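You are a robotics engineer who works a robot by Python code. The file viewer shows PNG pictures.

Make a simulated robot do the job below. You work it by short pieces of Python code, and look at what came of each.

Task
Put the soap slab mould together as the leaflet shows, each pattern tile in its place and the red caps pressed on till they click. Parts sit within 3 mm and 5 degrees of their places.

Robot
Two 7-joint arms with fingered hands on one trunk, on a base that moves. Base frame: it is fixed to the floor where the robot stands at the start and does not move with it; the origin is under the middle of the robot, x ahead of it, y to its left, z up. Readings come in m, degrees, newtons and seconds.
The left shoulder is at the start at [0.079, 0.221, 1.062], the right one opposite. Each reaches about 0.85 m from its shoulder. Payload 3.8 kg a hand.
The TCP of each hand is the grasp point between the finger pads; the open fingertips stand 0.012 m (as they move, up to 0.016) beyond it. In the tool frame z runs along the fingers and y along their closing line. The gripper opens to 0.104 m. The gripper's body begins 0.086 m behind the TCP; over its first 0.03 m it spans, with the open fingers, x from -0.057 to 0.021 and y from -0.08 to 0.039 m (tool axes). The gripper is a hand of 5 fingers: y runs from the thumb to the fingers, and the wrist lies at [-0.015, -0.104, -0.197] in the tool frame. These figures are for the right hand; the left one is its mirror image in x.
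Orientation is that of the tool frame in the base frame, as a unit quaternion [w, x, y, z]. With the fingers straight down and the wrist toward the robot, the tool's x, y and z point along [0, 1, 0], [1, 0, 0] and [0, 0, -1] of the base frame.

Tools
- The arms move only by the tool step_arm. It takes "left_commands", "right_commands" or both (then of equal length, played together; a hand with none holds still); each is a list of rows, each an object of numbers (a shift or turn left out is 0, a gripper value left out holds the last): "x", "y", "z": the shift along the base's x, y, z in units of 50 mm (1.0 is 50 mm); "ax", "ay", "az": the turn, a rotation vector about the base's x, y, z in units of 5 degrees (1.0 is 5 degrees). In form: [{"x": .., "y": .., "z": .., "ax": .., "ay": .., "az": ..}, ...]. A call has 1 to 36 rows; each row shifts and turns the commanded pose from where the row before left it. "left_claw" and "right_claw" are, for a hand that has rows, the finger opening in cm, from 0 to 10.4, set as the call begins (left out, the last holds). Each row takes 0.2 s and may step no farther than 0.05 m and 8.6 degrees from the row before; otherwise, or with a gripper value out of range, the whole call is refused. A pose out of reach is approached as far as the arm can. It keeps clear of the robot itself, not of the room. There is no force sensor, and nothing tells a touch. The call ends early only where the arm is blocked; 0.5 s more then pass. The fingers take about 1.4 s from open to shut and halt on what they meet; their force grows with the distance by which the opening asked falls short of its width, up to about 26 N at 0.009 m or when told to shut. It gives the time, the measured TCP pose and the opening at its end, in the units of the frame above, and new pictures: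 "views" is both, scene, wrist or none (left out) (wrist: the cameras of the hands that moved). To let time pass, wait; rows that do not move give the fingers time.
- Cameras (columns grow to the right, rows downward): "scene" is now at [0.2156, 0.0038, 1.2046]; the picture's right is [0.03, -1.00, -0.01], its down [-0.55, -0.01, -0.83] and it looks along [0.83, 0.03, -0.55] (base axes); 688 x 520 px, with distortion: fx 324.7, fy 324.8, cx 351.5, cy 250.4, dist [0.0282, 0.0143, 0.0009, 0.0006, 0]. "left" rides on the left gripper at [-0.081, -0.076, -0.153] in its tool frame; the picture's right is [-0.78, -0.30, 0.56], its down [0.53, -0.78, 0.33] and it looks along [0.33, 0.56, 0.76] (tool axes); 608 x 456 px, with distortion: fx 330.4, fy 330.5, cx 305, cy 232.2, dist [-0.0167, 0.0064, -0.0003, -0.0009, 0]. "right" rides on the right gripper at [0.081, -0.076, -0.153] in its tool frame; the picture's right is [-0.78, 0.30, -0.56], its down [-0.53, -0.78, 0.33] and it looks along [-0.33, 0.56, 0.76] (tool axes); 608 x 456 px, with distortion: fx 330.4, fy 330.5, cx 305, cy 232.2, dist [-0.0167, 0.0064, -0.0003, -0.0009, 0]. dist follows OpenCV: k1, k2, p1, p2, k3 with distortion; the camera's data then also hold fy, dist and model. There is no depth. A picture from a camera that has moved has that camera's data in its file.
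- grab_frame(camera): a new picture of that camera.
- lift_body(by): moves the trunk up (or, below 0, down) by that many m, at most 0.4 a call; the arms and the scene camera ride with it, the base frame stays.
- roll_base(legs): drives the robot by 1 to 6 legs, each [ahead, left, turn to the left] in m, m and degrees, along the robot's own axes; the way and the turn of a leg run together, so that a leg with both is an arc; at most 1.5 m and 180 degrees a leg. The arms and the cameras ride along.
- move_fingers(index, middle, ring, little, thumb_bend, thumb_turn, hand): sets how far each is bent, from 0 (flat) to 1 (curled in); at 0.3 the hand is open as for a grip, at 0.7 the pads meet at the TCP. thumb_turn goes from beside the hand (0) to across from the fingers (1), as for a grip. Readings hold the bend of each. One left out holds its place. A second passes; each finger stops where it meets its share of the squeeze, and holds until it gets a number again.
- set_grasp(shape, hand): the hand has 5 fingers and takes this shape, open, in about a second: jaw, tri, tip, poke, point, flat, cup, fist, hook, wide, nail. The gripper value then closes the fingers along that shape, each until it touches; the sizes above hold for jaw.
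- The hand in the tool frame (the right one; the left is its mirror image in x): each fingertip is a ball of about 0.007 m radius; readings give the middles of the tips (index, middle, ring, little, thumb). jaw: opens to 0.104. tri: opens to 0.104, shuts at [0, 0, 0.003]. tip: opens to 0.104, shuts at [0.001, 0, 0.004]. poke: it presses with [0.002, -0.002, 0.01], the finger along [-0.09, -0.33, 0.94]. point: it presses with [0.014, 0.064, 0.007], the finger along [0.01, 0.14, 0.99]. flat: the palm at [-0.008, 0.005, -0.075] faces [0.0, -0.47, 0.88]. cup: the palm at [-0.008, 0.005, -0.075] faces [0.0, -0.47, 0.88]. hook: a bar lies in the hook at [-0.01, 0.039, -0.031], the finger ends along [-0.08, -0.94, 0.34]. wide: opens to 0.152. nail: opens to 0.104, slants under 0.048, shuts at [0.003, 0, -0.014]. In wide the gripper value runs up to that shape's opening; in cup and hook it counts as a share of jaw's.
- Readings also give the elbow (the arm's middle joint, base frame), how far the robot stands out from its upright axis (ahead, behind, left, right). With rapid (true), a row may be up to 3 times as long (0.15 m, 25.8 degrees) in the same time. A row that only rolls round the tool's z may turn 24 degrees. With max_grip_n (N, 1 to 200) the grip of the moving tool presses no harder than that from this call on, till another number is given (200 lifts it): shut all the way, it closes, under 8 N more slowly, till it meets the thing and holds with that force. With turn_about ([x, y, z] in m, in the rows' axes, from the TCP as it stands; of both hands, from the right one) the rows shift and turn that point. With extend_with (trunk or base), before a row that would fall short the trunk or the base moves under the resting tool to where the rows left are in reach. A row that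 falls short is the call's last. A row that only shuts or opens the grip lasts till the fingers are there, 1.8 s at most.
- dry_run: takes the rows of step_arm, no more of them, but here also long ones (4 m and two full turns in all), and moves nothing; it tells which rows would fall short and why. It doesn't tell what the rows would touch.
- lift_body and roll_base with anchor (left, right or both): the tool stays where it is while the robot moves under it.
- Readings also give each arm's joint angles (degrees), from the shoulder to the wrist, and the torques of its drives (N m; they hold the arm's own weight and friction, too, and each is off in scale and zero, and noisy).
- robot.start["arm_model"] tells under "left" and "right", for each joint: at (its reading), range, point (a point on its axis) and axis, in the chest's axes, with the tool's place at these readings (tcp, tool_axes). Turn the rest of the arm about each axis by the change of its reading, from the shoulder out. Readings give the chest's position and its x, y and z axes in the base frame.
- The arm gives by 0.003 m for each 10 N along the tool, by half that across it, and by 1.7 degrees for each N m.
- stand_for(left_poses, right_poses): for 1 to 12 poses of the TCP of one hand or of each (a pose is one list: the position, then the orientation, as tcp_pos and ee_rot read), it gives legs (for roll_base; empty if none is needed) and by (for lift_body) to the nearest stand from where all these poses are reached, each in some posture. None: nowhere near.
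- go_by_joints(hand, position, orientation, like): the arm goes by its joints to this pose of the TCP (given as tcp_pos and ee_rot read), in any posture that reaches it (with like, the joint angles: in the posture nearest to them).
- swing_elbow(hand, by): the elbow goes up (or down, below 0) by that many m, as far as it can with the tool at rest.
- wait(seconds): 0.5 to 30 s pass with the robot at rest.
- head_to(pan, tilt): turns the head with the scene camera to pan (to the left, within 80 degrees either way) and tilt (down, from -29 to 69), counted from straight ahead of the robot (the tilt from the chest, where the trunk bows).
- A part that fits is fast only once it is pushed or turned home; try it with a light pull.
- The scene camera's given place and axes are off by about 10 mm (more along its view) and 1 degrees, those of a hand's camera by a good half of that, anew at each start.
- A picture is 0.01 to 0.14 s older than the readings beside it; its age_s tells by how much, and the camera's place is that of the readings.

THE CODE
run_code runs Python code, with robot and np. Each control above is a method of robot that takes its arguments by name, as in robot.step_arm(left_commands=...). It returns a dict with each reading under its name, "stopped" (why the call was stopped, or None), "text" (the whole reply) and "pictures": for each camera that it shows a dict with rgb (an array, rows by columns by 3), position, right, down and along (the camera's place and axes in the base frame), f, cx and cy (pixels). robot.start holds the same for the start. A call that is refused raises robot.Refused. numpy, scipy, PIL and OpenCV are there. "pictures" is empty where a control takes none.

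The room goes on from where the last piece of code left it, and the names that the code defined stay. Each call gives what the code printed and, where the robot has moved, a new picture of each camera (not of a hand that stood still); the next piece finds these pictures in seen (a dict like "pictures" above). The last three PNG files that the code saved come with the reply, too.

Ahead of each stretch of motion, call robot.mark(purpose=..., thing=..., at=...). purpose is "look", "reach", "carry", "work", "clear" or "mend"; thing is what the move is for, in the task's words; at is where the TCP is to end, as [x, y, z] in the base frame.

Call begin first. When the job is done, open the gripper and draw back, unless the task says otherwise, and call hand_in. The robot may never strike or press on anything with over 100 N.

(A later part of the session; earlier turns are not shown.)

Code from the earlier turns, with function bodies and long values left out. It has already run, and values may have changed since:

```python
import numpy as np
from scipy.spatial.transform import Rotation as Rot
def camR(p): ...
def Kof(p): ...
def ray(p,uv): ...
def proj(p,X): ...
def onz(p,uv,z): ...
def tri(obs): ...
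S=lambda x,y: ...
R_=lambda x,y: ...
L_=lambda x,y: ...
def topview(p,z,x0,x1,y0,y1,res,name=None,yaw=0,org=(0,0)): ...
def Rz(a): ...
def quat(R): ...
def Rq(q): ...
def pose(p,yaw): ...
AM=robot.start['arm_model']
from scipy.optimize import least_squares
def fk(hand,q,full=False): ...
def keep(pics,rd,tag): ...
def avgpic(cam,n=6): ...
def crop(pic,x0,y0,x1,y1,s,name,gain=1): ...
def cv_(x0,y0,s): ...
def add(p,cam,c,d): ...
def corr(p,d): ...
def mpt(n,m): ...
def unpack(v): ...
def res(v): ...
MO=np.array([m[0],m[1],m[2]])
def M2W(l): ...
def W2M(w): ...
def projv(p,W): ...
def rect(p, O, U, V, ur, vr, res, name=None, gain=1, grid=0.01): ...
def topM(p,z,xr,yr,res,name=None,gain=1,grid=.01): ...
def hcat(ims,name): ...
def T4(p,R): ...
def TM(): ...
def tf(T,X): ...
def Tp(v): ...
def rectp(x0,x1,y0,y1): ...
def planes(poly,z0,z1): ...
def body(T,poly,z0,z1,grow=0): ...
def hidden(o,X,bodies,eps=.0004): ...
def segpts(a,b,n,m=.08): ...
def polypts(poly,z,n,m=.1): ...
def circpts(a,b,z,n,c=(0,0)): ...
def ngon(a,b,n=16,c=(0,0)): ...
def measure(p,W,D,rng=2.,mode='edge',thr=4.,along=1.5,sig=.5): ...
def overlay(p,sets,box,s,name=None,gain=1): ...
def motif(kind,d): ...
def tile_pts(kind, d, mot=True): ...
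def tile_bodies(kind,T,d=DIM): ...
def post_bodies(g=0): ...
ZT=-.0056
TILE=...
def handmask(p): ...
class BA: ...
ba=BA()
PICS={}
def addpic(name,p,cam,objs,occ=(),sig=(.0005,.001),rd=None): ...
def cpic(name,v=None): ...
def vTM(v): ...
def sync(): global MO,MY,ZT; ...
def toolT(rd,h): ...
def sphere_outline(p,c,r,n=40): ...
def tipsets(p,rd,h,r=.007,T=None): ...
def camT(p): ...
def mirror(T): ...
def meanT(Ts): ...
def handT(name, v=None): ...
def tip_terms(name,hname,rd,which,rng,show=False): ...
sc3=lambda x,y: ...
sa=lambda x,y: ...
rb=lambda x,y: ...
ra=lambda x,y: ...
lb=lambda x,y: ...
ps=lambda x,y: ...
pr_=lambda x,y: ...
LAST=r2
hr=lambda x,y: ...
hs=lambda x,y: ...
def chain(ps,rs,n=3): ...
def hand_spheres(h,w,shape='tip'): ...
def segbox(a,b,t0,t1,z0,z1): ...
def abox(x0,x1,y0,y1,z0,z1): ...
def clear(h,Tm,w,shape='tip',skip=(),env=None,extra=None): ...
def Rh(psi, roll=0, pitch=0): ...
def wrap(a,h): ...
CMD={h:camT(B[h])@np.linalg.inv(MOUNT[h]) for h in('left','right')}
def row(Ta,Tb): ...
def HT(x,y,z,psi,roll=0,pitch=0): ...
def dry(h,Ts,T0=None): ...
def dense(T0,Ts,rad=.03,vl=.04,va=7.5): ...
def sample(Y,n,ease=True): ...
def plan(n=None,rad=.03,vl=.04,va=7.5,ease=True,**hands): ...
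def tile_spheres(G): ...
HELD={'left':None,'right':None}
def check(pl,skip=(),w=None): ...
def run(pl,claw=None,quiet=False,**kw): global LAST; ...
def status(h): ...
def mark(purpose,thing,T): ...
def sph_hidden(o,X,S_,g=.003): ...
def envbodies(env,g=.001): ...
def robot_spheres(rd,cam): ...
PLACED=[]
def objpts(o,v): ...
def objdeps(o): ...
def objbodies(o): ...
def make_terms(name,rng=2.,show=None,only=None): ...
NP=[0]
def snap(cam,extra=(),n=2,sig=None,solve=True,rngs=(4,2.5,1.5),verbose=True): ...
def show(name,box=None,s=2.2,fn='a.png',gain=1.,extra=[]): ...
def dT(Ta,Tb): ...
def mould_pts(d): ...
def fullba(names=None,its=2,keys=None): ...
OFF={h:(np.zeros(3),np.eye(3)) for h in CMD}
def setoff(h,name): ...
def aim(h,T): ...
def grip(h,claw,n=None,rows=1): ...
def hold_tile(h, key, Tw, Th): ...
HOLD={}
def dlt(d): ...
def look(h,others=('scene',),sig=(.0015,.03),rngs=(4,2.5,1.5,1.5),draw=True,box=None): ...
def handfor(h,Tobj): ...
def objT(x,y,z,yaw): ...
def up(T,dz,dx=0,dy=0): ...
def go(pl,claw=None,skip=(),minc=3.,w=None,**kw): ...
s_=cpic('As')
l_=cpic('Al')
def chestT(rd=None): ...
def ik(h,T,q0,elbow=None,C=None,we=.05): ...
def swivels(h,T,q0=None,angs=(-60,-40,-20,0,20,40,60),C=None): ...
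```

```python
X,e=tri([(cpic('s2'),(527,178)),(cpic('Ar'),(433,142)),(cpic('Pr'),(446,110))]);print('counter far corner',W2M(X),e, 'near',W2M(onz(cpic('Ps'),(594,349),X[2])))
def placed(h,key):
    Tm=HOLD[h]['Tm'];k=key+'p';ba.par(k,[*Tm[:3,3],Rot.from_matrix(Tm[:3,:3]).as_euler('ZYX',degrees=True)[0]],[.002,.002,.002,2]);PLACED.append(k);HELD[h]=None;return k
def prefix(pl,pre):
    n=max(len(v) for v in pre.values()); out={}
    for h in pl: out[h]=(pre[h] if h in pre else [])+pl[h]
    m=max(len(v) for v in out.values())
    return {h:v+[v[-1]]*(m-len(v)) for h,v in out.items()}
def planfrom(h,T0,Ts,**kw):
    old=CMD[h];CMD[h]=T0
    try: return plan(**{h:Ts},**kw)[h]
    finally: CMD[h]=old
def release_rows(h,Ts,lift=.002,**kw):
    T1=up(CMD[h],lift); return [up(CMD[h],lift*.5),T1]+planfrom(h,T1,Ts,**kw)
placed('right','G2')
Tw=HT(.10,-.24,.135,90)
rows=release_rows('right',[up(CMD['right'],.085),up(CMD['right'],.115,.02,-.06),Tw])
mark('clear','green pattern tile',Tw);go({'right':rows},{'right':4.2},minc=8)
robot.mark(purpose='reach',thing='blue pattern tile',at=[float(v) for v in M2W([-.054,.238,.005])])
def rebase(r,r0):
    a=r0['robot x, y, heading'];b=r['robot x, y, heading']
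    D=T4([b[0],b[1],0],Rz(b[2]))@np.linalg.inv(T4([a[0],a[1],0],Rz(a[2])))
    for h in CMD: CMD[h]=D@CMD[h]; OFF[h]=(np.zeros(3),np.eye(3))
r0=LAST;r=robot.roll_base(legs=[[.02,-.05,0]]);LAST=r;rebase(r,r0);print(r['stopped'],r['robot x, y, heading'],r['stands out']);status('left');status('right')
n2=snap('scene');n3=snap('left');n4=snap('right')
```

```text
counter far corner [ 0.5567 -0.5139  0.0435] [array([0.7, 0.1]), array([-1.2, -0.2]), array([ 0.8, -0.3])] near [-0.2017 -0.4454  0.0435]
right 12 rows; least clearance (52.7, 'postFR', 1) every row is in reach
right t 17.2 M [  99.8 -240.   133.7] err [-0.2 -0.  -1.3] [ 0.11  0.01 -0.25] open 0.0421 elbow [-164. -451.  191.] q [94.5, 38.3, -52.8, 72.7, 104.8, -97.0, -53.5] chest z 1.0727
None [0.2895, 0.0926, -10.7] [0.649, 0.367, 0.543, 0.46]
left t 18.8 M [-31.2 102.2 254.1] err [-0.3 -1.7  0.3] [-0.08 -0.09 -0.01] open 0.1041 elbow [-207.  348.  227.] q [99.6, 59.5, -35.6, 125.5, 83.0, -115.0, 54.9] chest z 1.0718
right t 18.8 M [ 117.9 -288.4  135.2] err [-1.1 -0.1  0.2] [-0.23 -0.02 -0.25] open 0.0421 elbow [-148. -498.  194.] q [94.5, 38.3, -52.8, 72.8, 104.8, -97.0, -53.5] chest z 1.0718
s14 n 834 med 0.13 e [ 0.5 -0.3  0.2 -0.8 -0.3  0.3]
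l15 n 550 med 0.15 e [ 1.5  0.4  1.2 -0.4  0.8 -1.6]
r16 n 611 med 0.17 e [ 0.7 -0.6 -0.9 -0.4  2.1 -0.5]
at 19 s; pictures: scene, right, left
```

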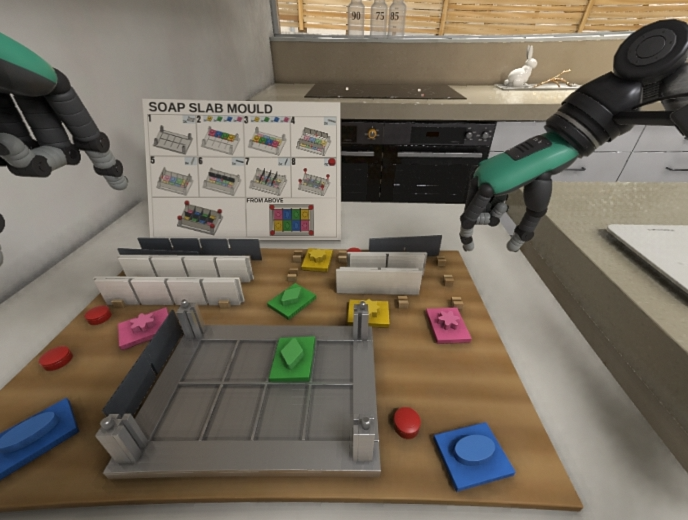

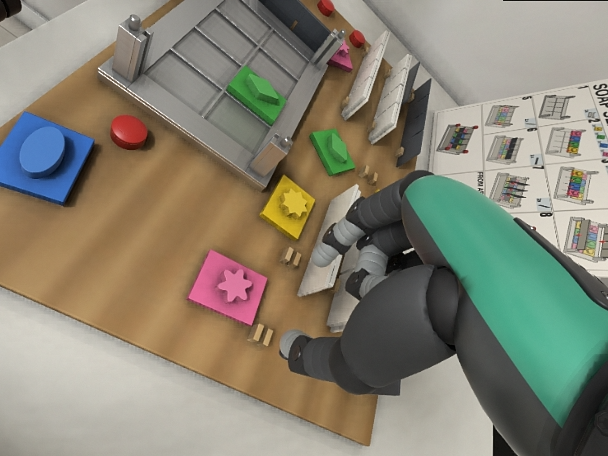

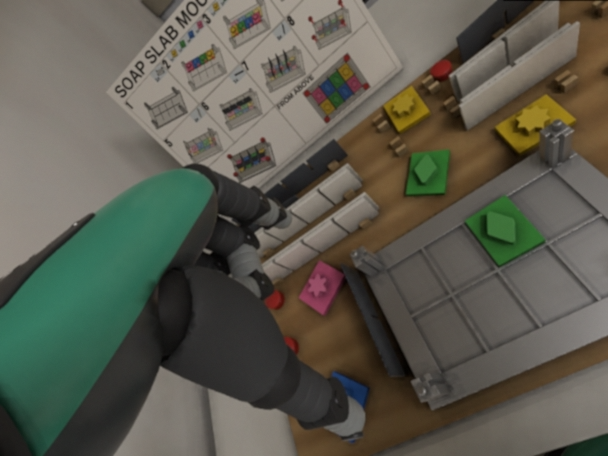

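```python
def baset(names,its=2):
    keys=['mould','md','dim','zt','scene','left','right','tipr']+list(TILE)+PLACED+['e'+n for n in names]+[o for n in names for o in PICS[n]['objs'] if o[0]=='h']
    fullba(names,its,list(dict.fromkeys(keys)))
CAL=['As','Al','Ar','Pr','Pl','r1','r6','s14','l15','r16'];baset(CAL);print(ba.v['G2p'])
setoff('left','l15');setoff('right','r16')
x,y,_,ph=TILE['B1'];psi=ph-90
Tg=aim('left',HT(x,y,.04,psi))
pl=plan(left=[aim('left',HT(x+.01,y-.04,.14,psi*.6)),Tg],rad=.1,va=7.8)
mark('reach','blue pattern tile',HT(x,y,.004,psi));go(pl,{'left':3.8},minc=10);n1=snap('left');setoff('left',n1);print(LAST['left_fingertips'])
```

```text
mould [ 0.7619  0.1261  0.8487 -9.3652]
md [ 0.055   0.0955  0.1365  0.0676  0.1084  0.0675  0.0873  0.1084  0.1283  0.0533 -0.    ]
dim [0.0647 0.0508 0.0077 0.0108 0.0218 0.012  0.0238 0.0151 0.0179 0.0131 0.0165 0.009 ]
zt [-0.0057]
scene [-0.0047 -0.0079 -0.0073 -0.0108  0.012  -0.0127]
left [-0.0036 -0.0005  0.0067 -0.0002  0.0078 -0.007 ]
right [-0.0036 -0.0014 -0.0042 -0.0044  0.0026 -0.0036]
As 920 0.11 [-0.1  0.  -0.1  0.   0.1 -0.1]
Al 538 0.13 [-0.3 -0.9 -0.2  0.4  0.4  0.3]
Ar 573 0.09 [ 0.1 -0.   0.1 -1.3 -0.1 -0.4]
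Pr 511 0.09 [-0.1 -0.   0.2  1.3  0.1 -0.3]
Pl 610 0.15 [-0.3  1.2 -0.3 -0.3 -0.7 -0.3]
r1 441 0.12 [-0.3 -0.3  0.5  0.9 -1.1  0.5]
r6 272 0.15 [-0.2  0.1 -0.1 -0.  -2.8 -0.2]
s14 838 0.13 [ 0.4 -0.3  0.2 -0.7 -0.3  0.3]
l15 522 0.13 [ 1.5 -0.3  1.  -1.4  1.6 -1.1]
r16 646 0.15 [ 0.7 -0.5 -0.8 -0.2  2.4 -0.1]
[ 0.0341 -0.0284  0.0079  0.2958]
hand-cmd [ 0.3 -0.9  0.8] [-0.1   0.   -0.05]
hand-cmd [-0.8  0.   0.6] [ 0.08 -0.01 -0.17]
left 19 rows; least clearance (47.7, 'D1', 19) every row is in reach
left t 23.0 M [-55.5 235.5  39.9] err [-1.3 -3.2  0.8] [-0.17 -0.22  0.29] open 0.039 elbow [-283.  385.  182.] q [67.1, 76.7, -44.3, 99.6, 120.4, -112.4, -102.7] chest z 1.0719
l17 n 80 med 0.25 e [ 0.4 -0.1  0.7  1.2 -1.   2.2]
hand-cmd [ 0.1 -2.6  1.4] [-0.44 -0.22  0.06]
[[0.0001, 0.0262, 0.0039], [0.0085, -0.0031, -0.0479], [0.0245, -0.0079, -0.0545], [0.0357, -0.009, -0.0621], [0.0, -0.0268, 0.003]]
at 23 s; pictures: scene, left
```

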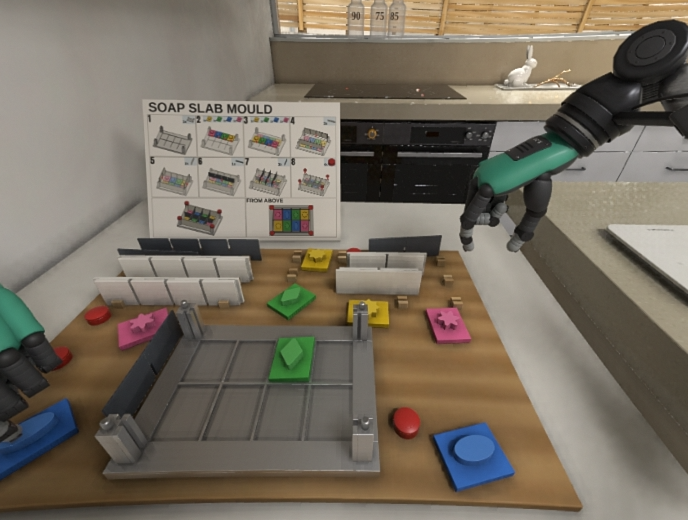

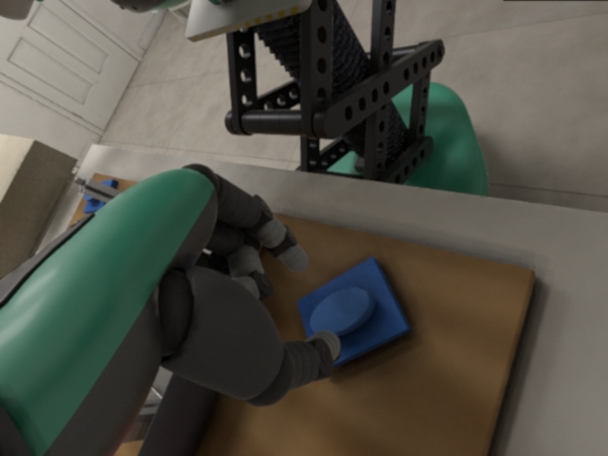

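```python
ims=[]
for nm in('s14','l15','r16'):
    p=cpic(nm);c=projv(p,M2W([.0345,-.0275,.005]));b=(c[0]-45,c[1]-45,c[0]+45,c[1]+45)
    ims.append(overlay(p,[],b,6,None,1.5))
hcat(ims,'a.png');ims=[]
for nm in('s14','l15','r16'):
    p=cpic(nm);c=projv(p,M2W([.0345,-.0275,.005]));b=(c[0]-45,c[1]-45,c[0]+45,c[1]+45)
    ims.append(show(nm,b,6,None,1.5))
hcat(ims,'b.png');show('l17',(200,200,560,456),4,'c.png',2)
```

```text
at 23 s; pictures: a.png, b.png, c.png
```

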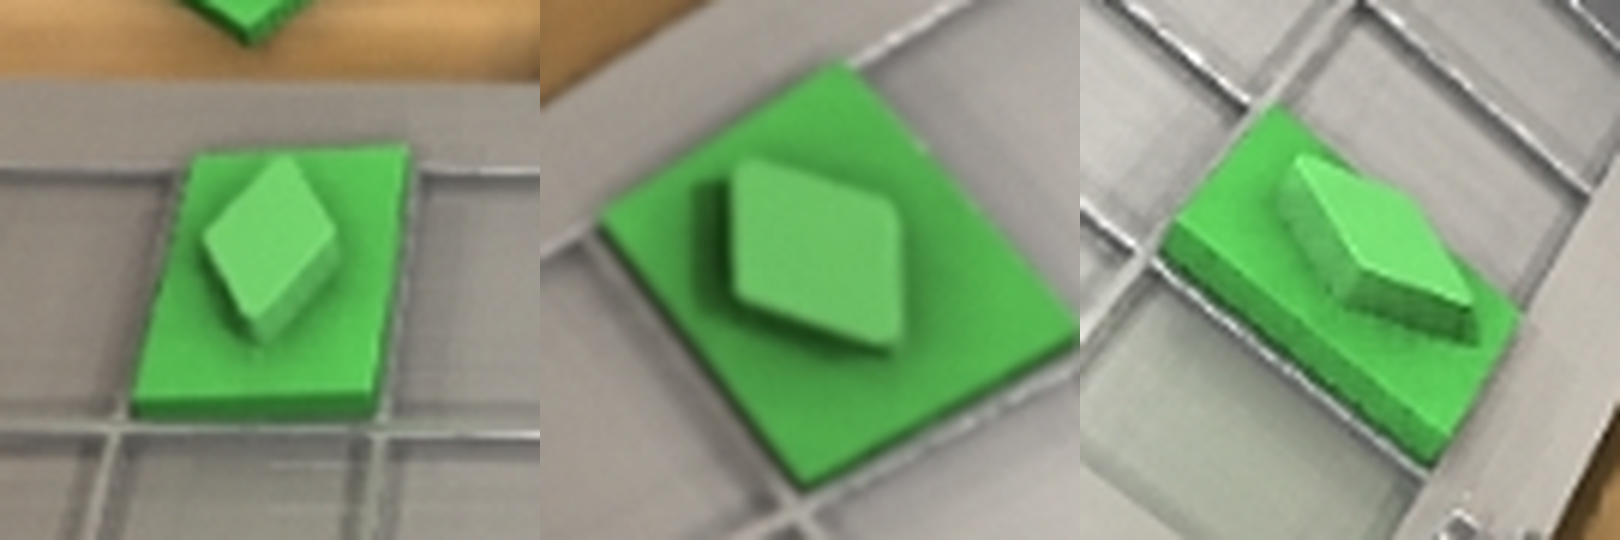

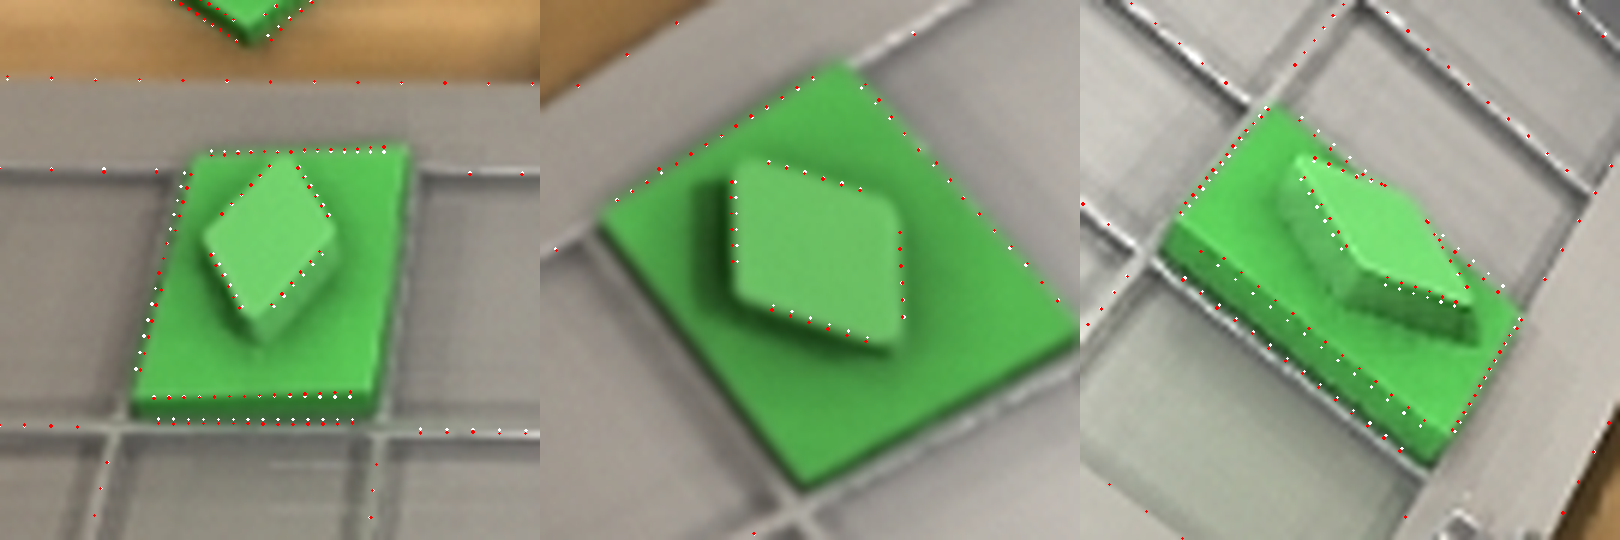

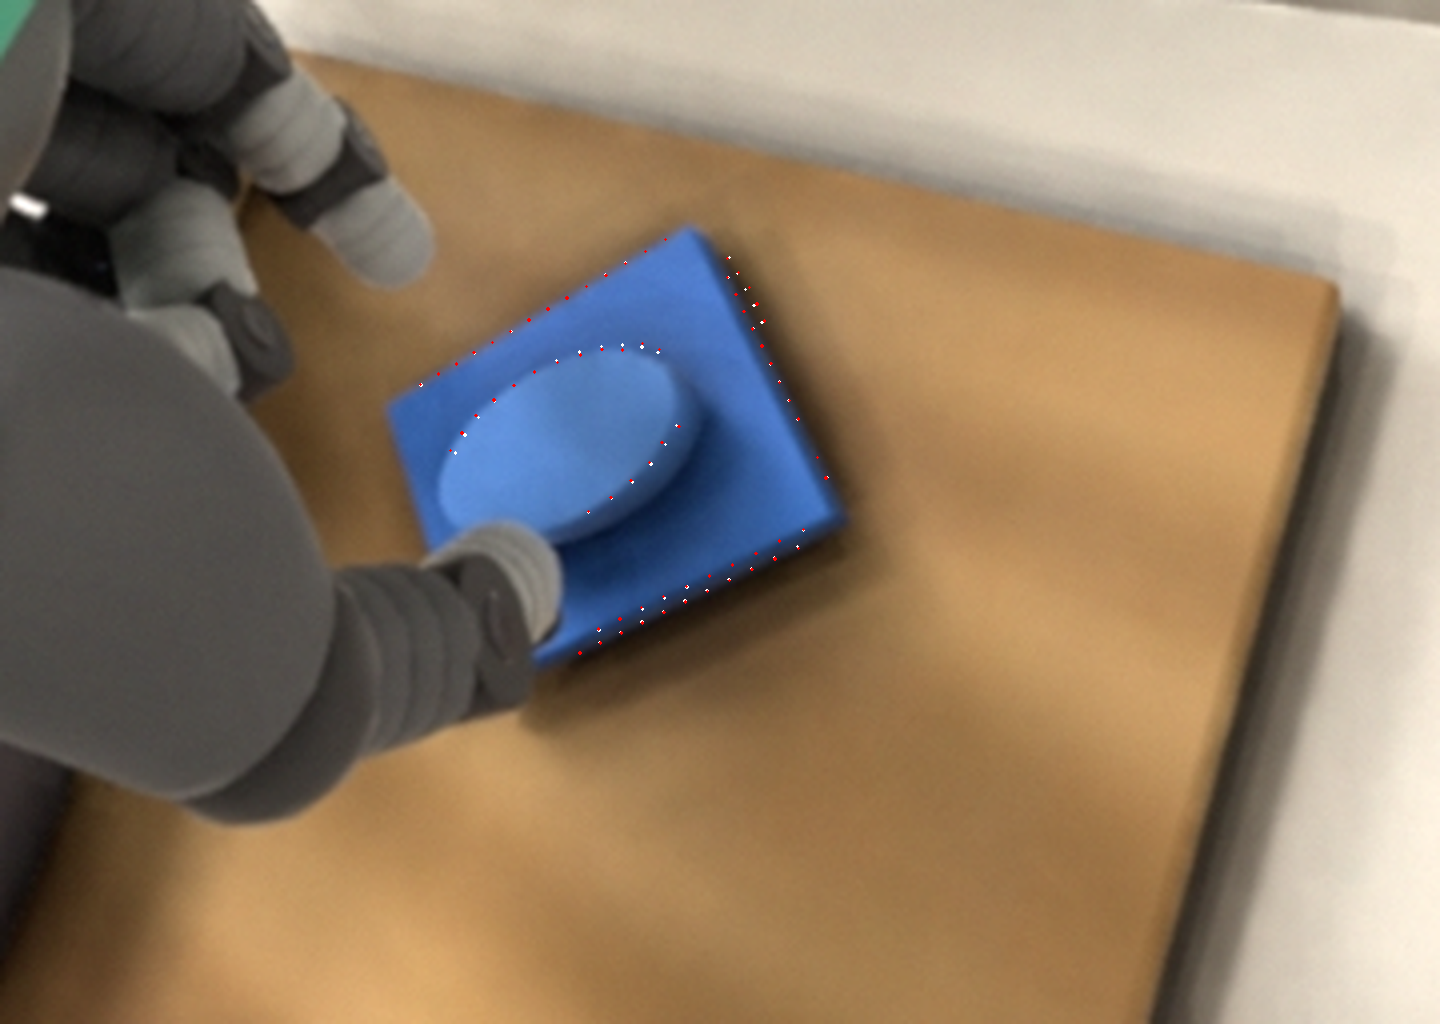

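```python
def six(k):
    if len(ba.v[k])==4:
        ba.v[k]=np.r_[ba.v[k],0,0]
    ba.pr[k]=(ba.v[k].copy(),np.array([.003,.003,.003,3,4,4]))
def fitobj(k,names,rngs=(2.5,1.5,1.5)):
    for rng in rngs: ba.solve(sum([make_terms(n,rng,only=[k]) for n in names],[]),[k])
    a=ba.v[k]; print(k,(a[:3]*1000).round(1),a[3:].round(2),'sd',(ba.sd[k][:3]*1000).round(2),ba.sd[k][3:].round(2),[np.median(np.abs(t[0](ba.v))*.4).round(2) for n in names for t in make_terms(n,1.5,only=[k])])
six('G2p');fitobj('G2p',['s14','l15','r16'])
print((tf(Tp(ba.v['G2p']),[[x*.03235,y*.0254,-.008] for x in(1,-1) for y in(1,-1)])*1000).round(1))
```

```text
G2p [ 33.8 -28.6   8.4] [-0.42 -4.25 -0.17] sd [0.07 0.06 0.08] [0.19 0.22 0.19] [np.float64(0.16), np.float64(0.15), np.float64(0.11)]
[[ 66.3  -4.1  -1.3]
 [ 66.  -54.8   2.4]
 [  1.6  -3.6  -1.5]
 [  1.3 -54.3   2.3]]
at 23 s; pictures: none, as the robot has not moved
```

```python
ims=[]
for nm,hw in(('s14',32),('r16',38)):
    p=cpic(nm);c=projv(p,M2W([.0345,-.0275,.005]));b=(c[0]-hw,c[1]-hw,c[0]+hw,c[1]+hw)
    ims.append(overlay(p,[],b,12,None,1.5))
hcat(ims,'a.png');ims=[]
for nm,hw in(('s14',32),('r16',38)):
    p=cpic(nm);c=projv(p,M2W([.0345,-.0275,.005]));b=(c[0]-hw,c[1]-hw,c[0]+hw,c[1]+hw)
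    ims.append(show(nm,b,12,None,1.5,[(projv(p,M2W(polypts(rectp(.0015,.0675,-.0535,-.0015),0,25,0)[:,:3])),'blue')]))
hcat(ims,'b.png')
hcat([overlay(cpic('r1'),[],(80,0,340,110),6,None,1.5)],'c.png')
```

```text
at 23 s; pictures: a.png, b.png, c.png
```

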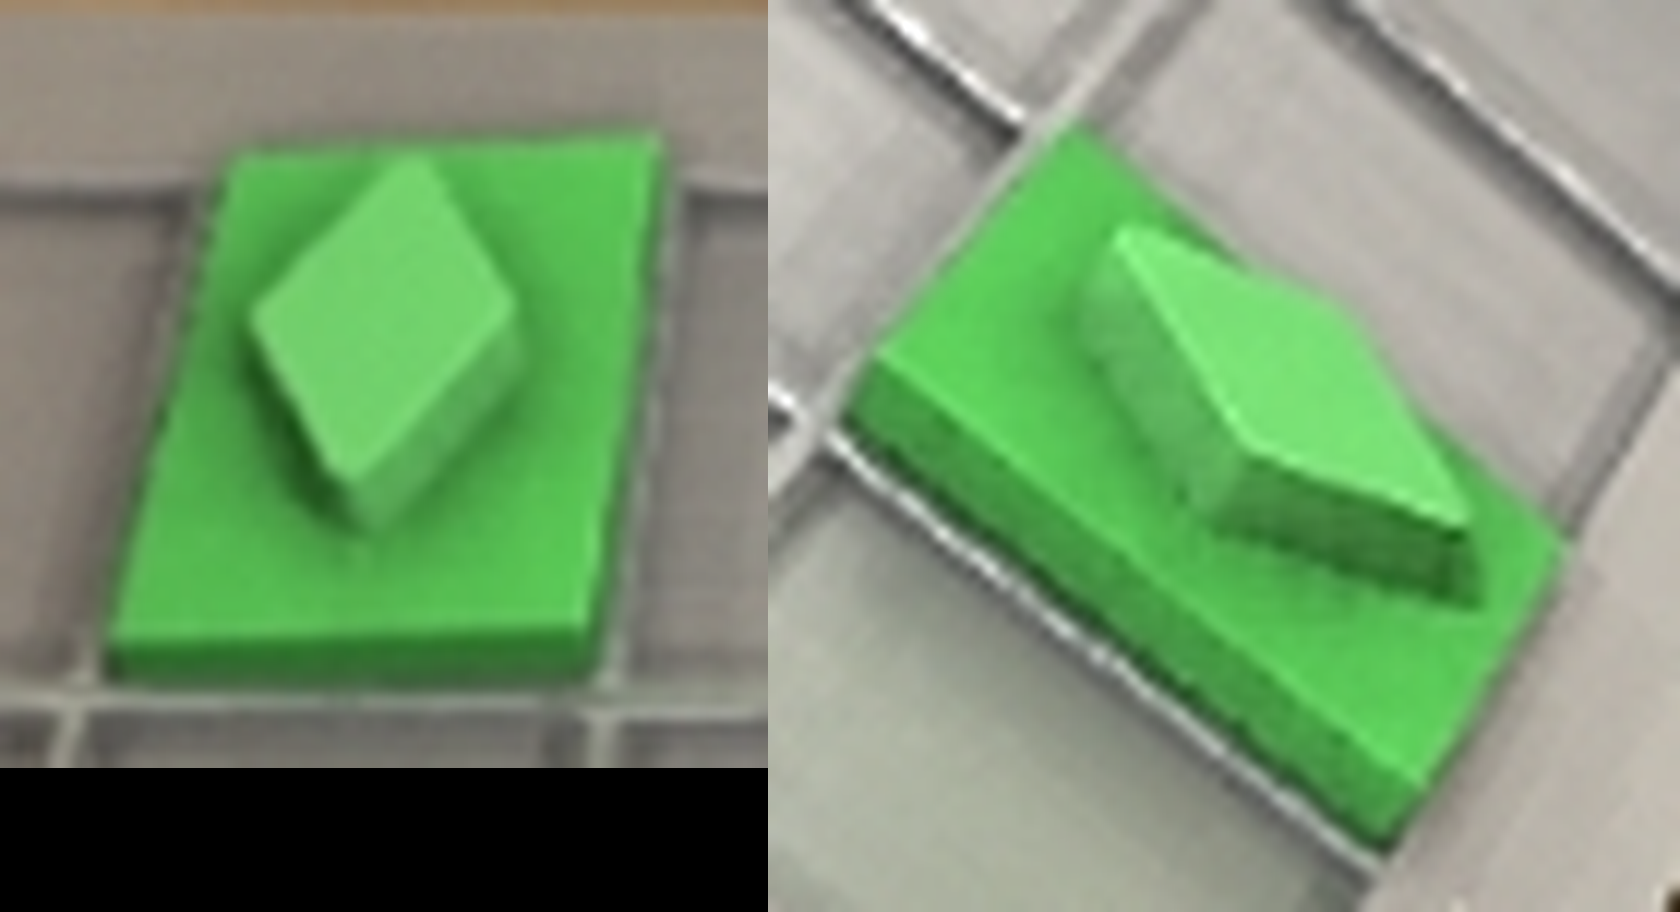

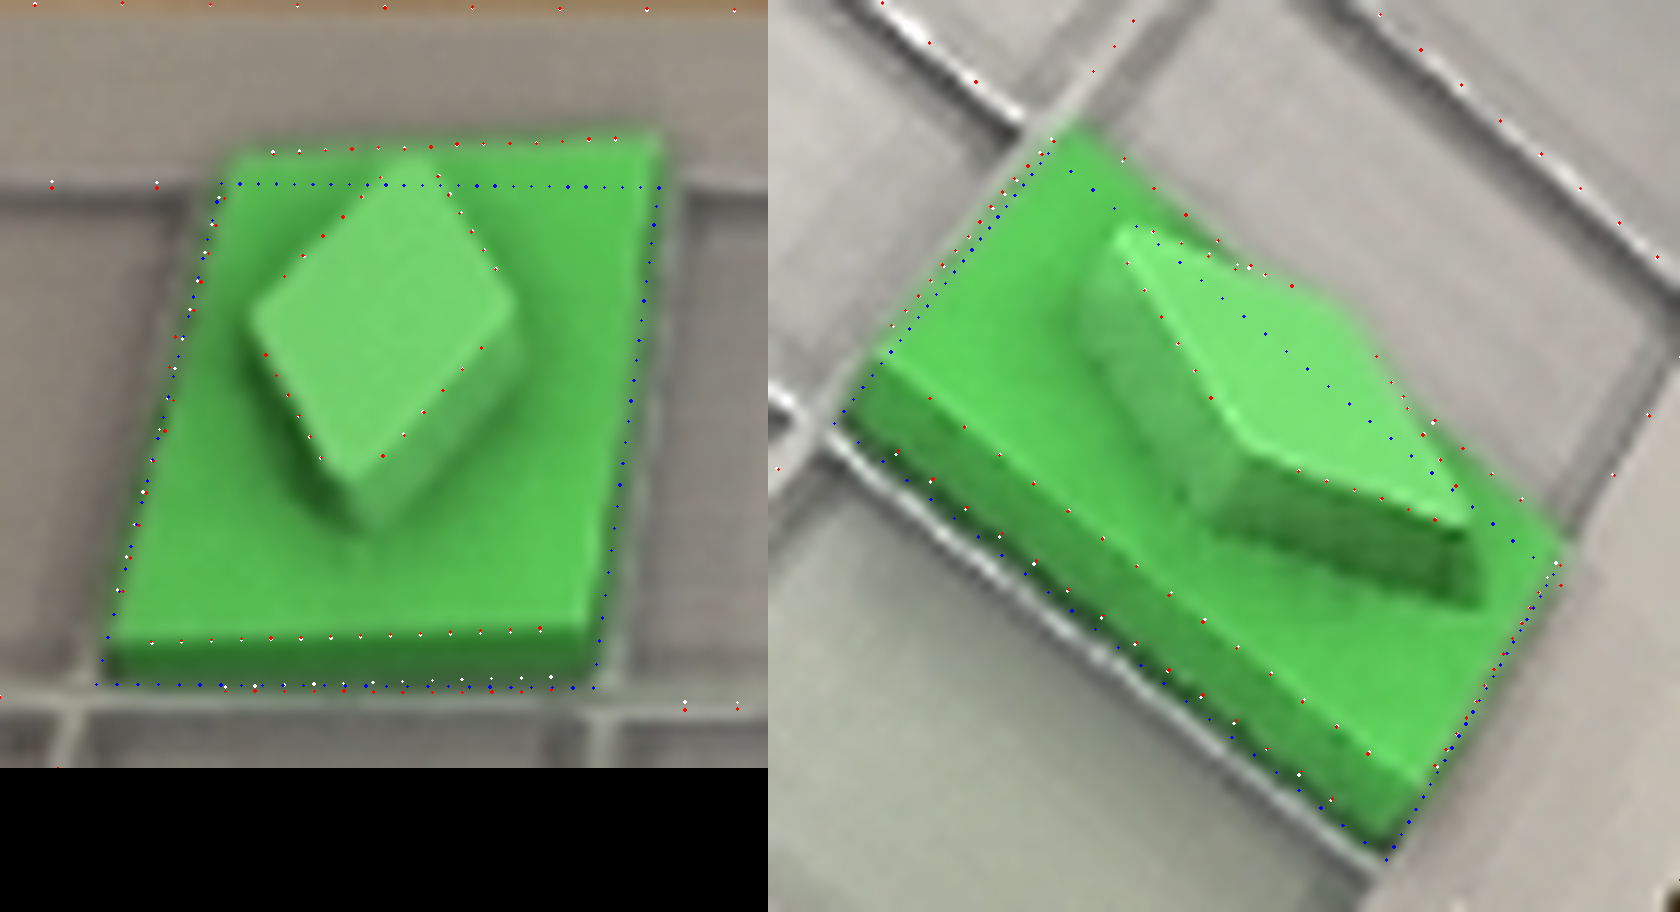

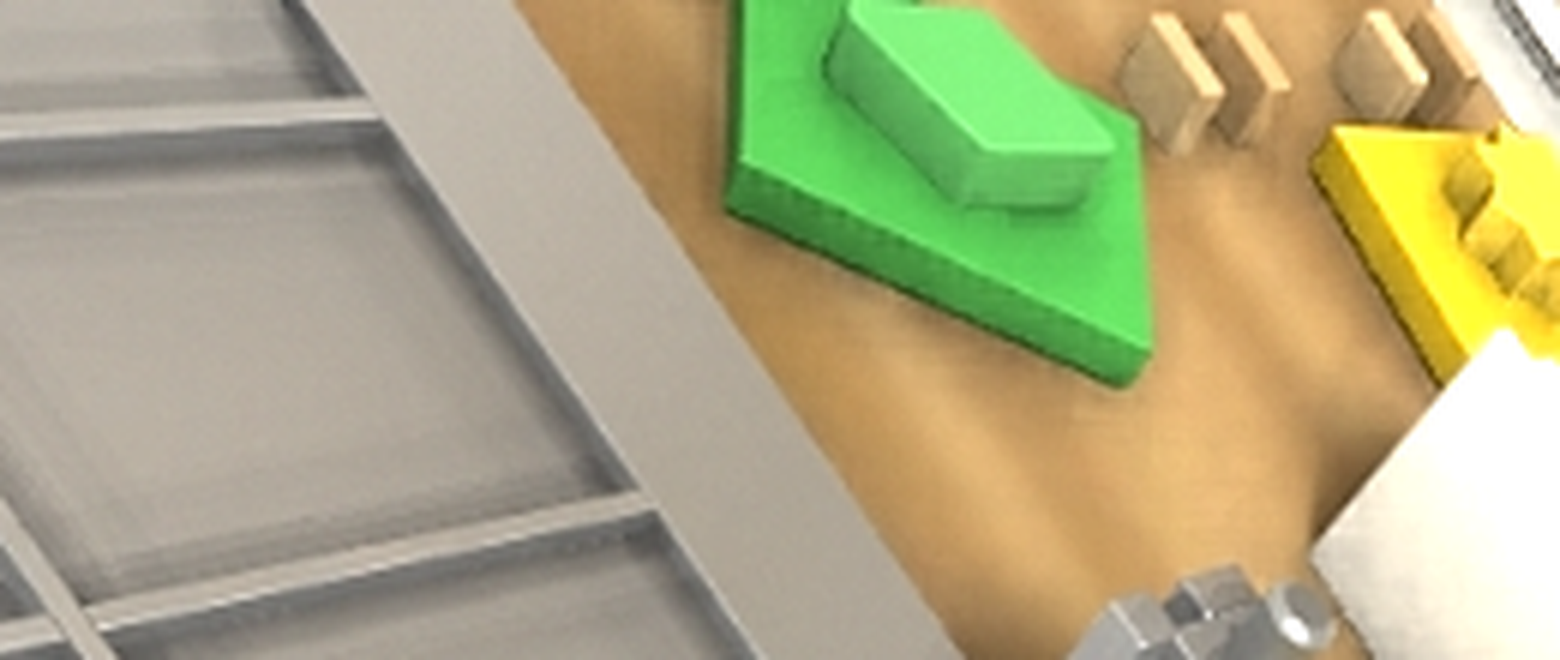

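```python
Tg=aim('right',HT(.0345,-.0280,.0185,57.7))
pl=plan(right=[up(Tg,.1,.01,-.09),up(Tg,.06),up(Tg,.012)],rad=.05)
mark('mend','green pattern tile',Tg);go(pl,{'right':3.6},minc=10);n1=snap('right');setoff('right',n1)
Tg=aim('right',HT(.0345,-.0278,.0185,57.7))
go(plan(right=[Tg],n=2,ease=False));grip('right',0,8)
PLACED.remove('G2p');n1=snap('right',verbose=False)
hold_tile('right','G2',TM()@Tp([.034,-.028,.007,0]),handT(n1));n1=look('right',sig=(.002,.05))
```

```text
right 10 rows; least clearance (42.1, 'pinFR', 5) every row is in reach
right t 25.3 M [ 35.2 -28.5  30.3] err [-0.1 -0.4  0.4] [-0.06 -0.1  -0.09] open 0.0367 elbow [-115. -424.  150.] q [88.4, 22.7, -71.5, 103.8, 66.9, -70.0, 18.7] chest z 1.0719
r18 n 282 med 0.22 e [-1.3 -0.1  0.6 -0.5 -1.2  1.6]
hand-cmd [-1.1  0.6  0.5] [-0.04 -0.01 -0.07]
right 2 rows; least clearance (51.9, 'postFR', 2) every row is in reach
right t 25.9 M [ 34.6 -28.9  17.4] err [-1.  -0.5 -0.6] [-0.26  0.04 -0.09] open 0.0367 elbow [-117. -428.  143.] q [87.2, 23.0, -72.2, 103.7, 65.9, -68.9, 18.4] chest z 1.0719
right t 27.4 M [ 34.5 -28.6  17.7] err [-1.  -0.2 -0.3] [-0.29 -0.08  0.01] open 0.0238 elbow [-117. -428.  143.] q [87.2, 23.0, -72.2, 103.8, 65.8, -68.9, 18.4] chest z 1.0719
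tips [0.0011 0.018  0.005 ] [-0.0079 -0.0025 -0.0525] [-0.0252 -0.0069 -0.0598] [ 0.001  -0.0175  0.0017] [0.62, 0.96, 0.98, 1.0, 0.61, 1.0]
r20 n 209 med 0.17 e [ 0.2  0.2  0.1  0.4 -3.1  0.3]
s21 n 497 med 0.12 e [ 0.3 -0.2  0.1 -0.8 -0.7  0.4]
  r20 held pts 43 0.2
  s21 held pts 12 0.04
slip mm [ 0.3  0.4 -0.9] deg [-0.4 -0.1  0.7] sd [0.33 0.13 0.49] [0.45 0.31 0.26]
held at [ 34.3 -27.6   6.1] ypr [ 0.65 -0.14 -0.36]
hand-cmd [-0.3  0.3  0.5] [-0.12  0.01  0.07]
at 27 s; pictures: scene, right, held.png
```

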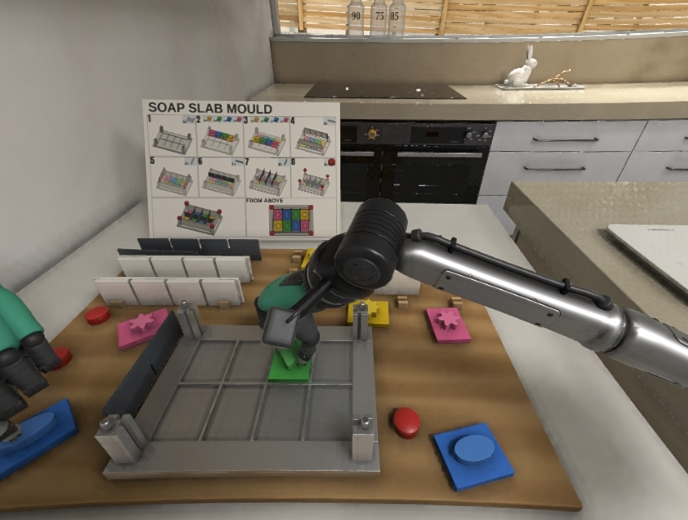

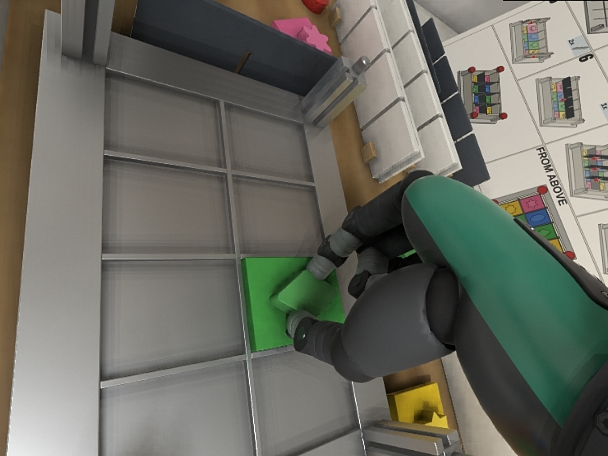

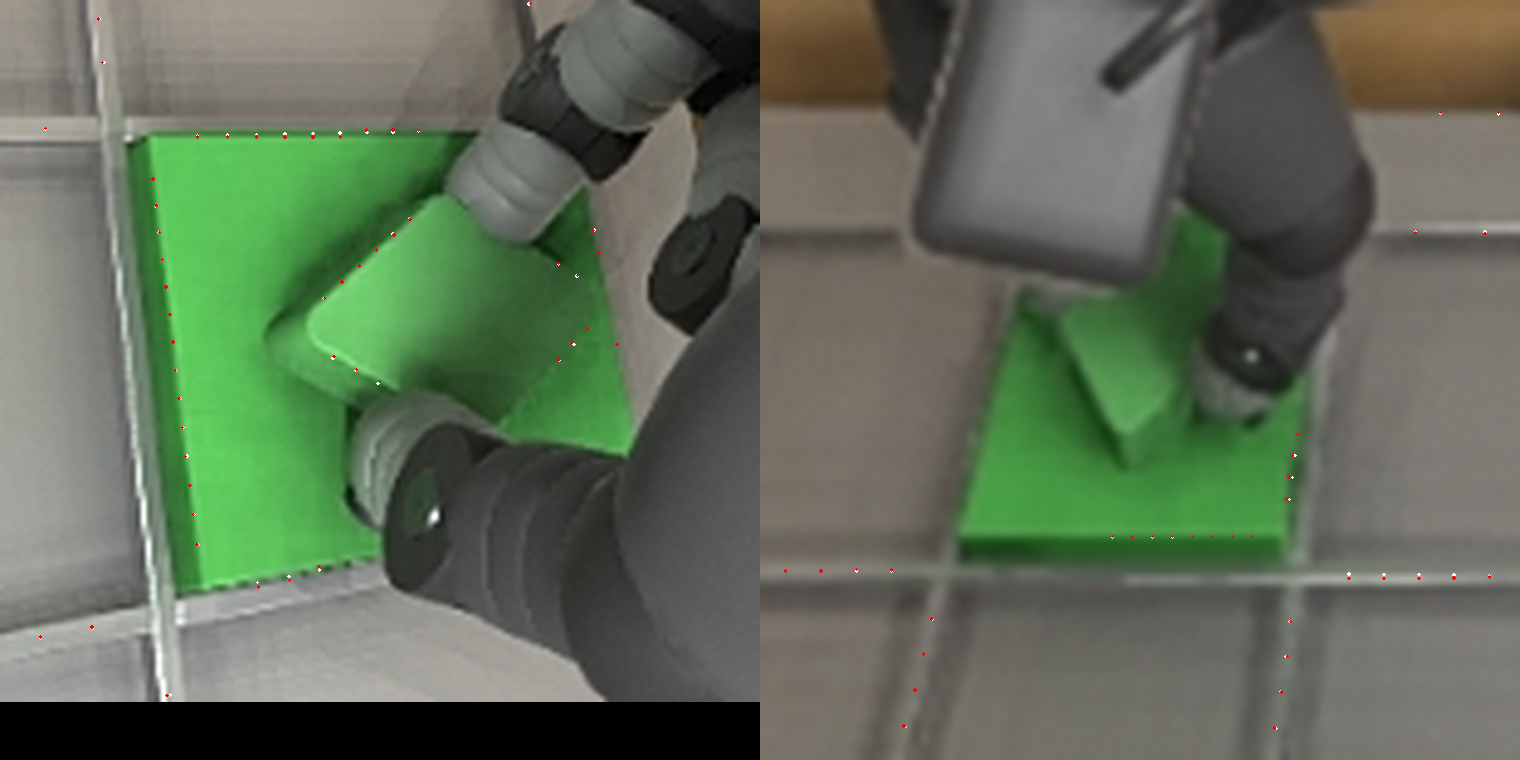

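```python
def placed(h,key):
    Tm=HOLD[h]['Tm'];k=key+'p'+str(NP[0]);ba.par(k,[*Tm[:3,3],Rot.from_matrix(Tm[:3,:3]).as_euler('ZYX',degrees=True)[0],0,0],[.002,.002,.002,2,3,3]);PLACED.append(k);HELD[h]=None;return k
mark('clear','green pattern tile',HT(.10,-.26,.135,90))
grip('right',3.6);k=placed('right','G2');n1=snap('right');n2=snap('scene');fitobj(k,[n1,n2])
hcat([show(n1,(225,235,365,375),5,None,1.3),show(n2,(250,320,330,400),8,None,1.3)],'a.png')
```

```text
right t 28.8 M [ 34.6 -28.7  17.8] err [-1.  -0.3 -0.2] [-0.29 -0.08  0.01] open 0.0361 elbow [-117. -428.  143.] q [87.2, 23.0, -72.2, 103.8, 65.8, -68.9, 18.4] chest z 1.0719
tips [0.0004 0.0256 0.0038] [-0.0089 -0.0043 -0.048 ] [-0.0254 -0.0066 -0.0561] [ 0.     -0.0247  0.0022] [0.56, 0.94, 0.96, 0.96, 0.56, 1.0]
r22 n 258 med 0.17 e [ 0.2  0.2  0.1  0.4 -3.   0.1]
s23 n 506 med 0.12 e [ 0.3 -0.2  0.  -0.7 -0.7  0.4]
G2p21 [ 34.2 -27.6   6.2] [0.3  0.5  0.09] sd [0.29 0.11 0.42] [0.24 0.39 0.27] [np.float64(0.15), np.float64(0.03)]
at 29 s; pictures: scene, right, a.png
```

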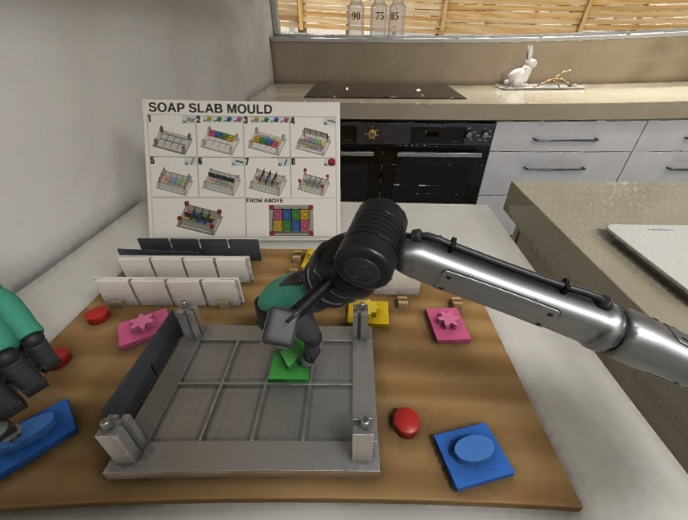

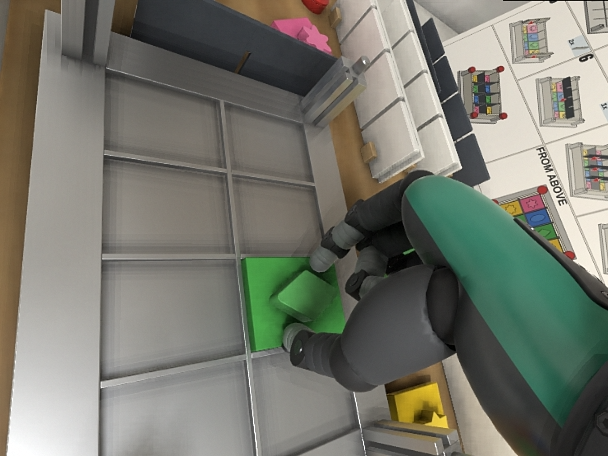

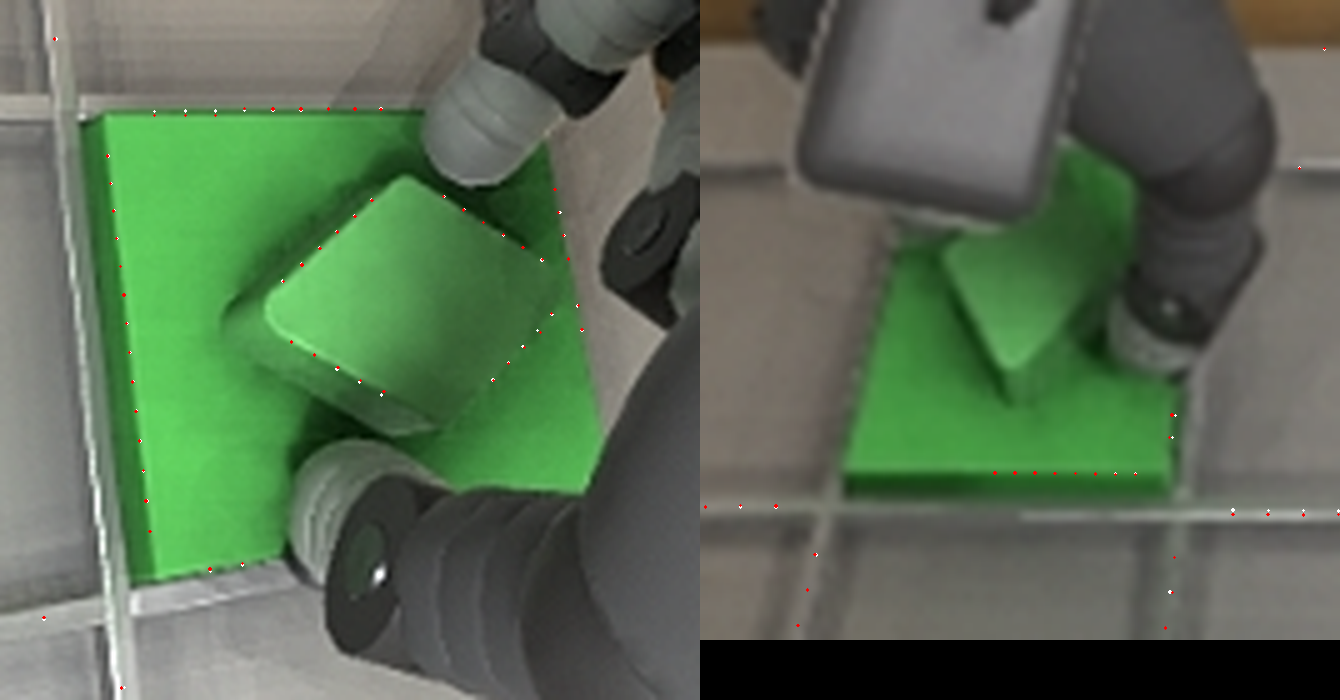

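```python
Tw=HT(.10,-.26,.135,90)
x,y,_,ph=TILE['B1'];psi=ph-90
pr=plan(right=[up(CMD['right'],.085),up(CMD['right'],.115,.02,-.06),Tw])['right']
Tg=aim('left',HT(x,y,ZT+.0105,psi));pl_=plan(left=[Tg],vl=.012)['left']
mark('reach','blue pattern tile',Tg)
go({'right':pr,'left':[CMD['left']]*(len(pr)-len(pl_))+pl_},minc=8)
n2=snap('scene');n3=snap('right');fitobj(k,[n2,n3]);setoff('right',n3)
n1=snap('left');print(dT(handT(n1),HT(x,y,ZT+.0105,psi)),LAST['left_fingertips'])
```

```text
right 10 rows; least clearance (54.7, 'postFR', 1) every row is in reach
left 10 rows; least clearance (34.9, 'D1', 10) every row is in reach
right t 31.2 M [  99.4 -262.5  135.1] err [-0.6 -2.5  0.1] [ 0.11  0.01 -0.28] open 0.0365 elbow [-145. -503.  186.] q [92.5, 38.7, -51.6, 80.1, 104.6, -95.1, -47.6] chest z 1.0719
left t 31.2 M [-53.9 238.6   5. ] err [ 0.1 -1.8  1.7] [-0.19  0.19 -0.  ] open 0.039 elbow [-285.  385.  171.] q [63.9, 76.3, -45.9, 98.9, 117.4, -109.7, -106.0] chest z 1.0719
s24 n 802 med 0.12 e [ 0.3 -0.2 -0.1 -0.4 -0.5  0.3]
r25 n 618 med 0.13 e [-1.8 -1.3 -0.   2.1 -0.4  0.4]
G2p21 [ 33.6 -27.8   6.6] [0.27 0.24 0.38] sd [0.09 0.1  0.12] [0.24 0.25 0.23] [np.float64(0.13), np.float64(0.09)]
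hand-cmd [-1.  -1.6  0.8] [ 0.3   0.04 -0.23]
l26 n 60 med 0.24 e [-0.2  0.2  0.2  0.3 -0.2  0.3]
(array([1.5, 0. , 0.1]), array([ 0.1 ,  0.52, -0.17])) [[0.0001, 0.0262, 0.0039], [0.0085, -0.0031, -0.0479], [0.0245, -0.0079, -0.0545], [0.0357, -0.009, -0.0621], [0.0, -0.0268, 0.003]]
at 31 s; pictures: scene, right, left
```

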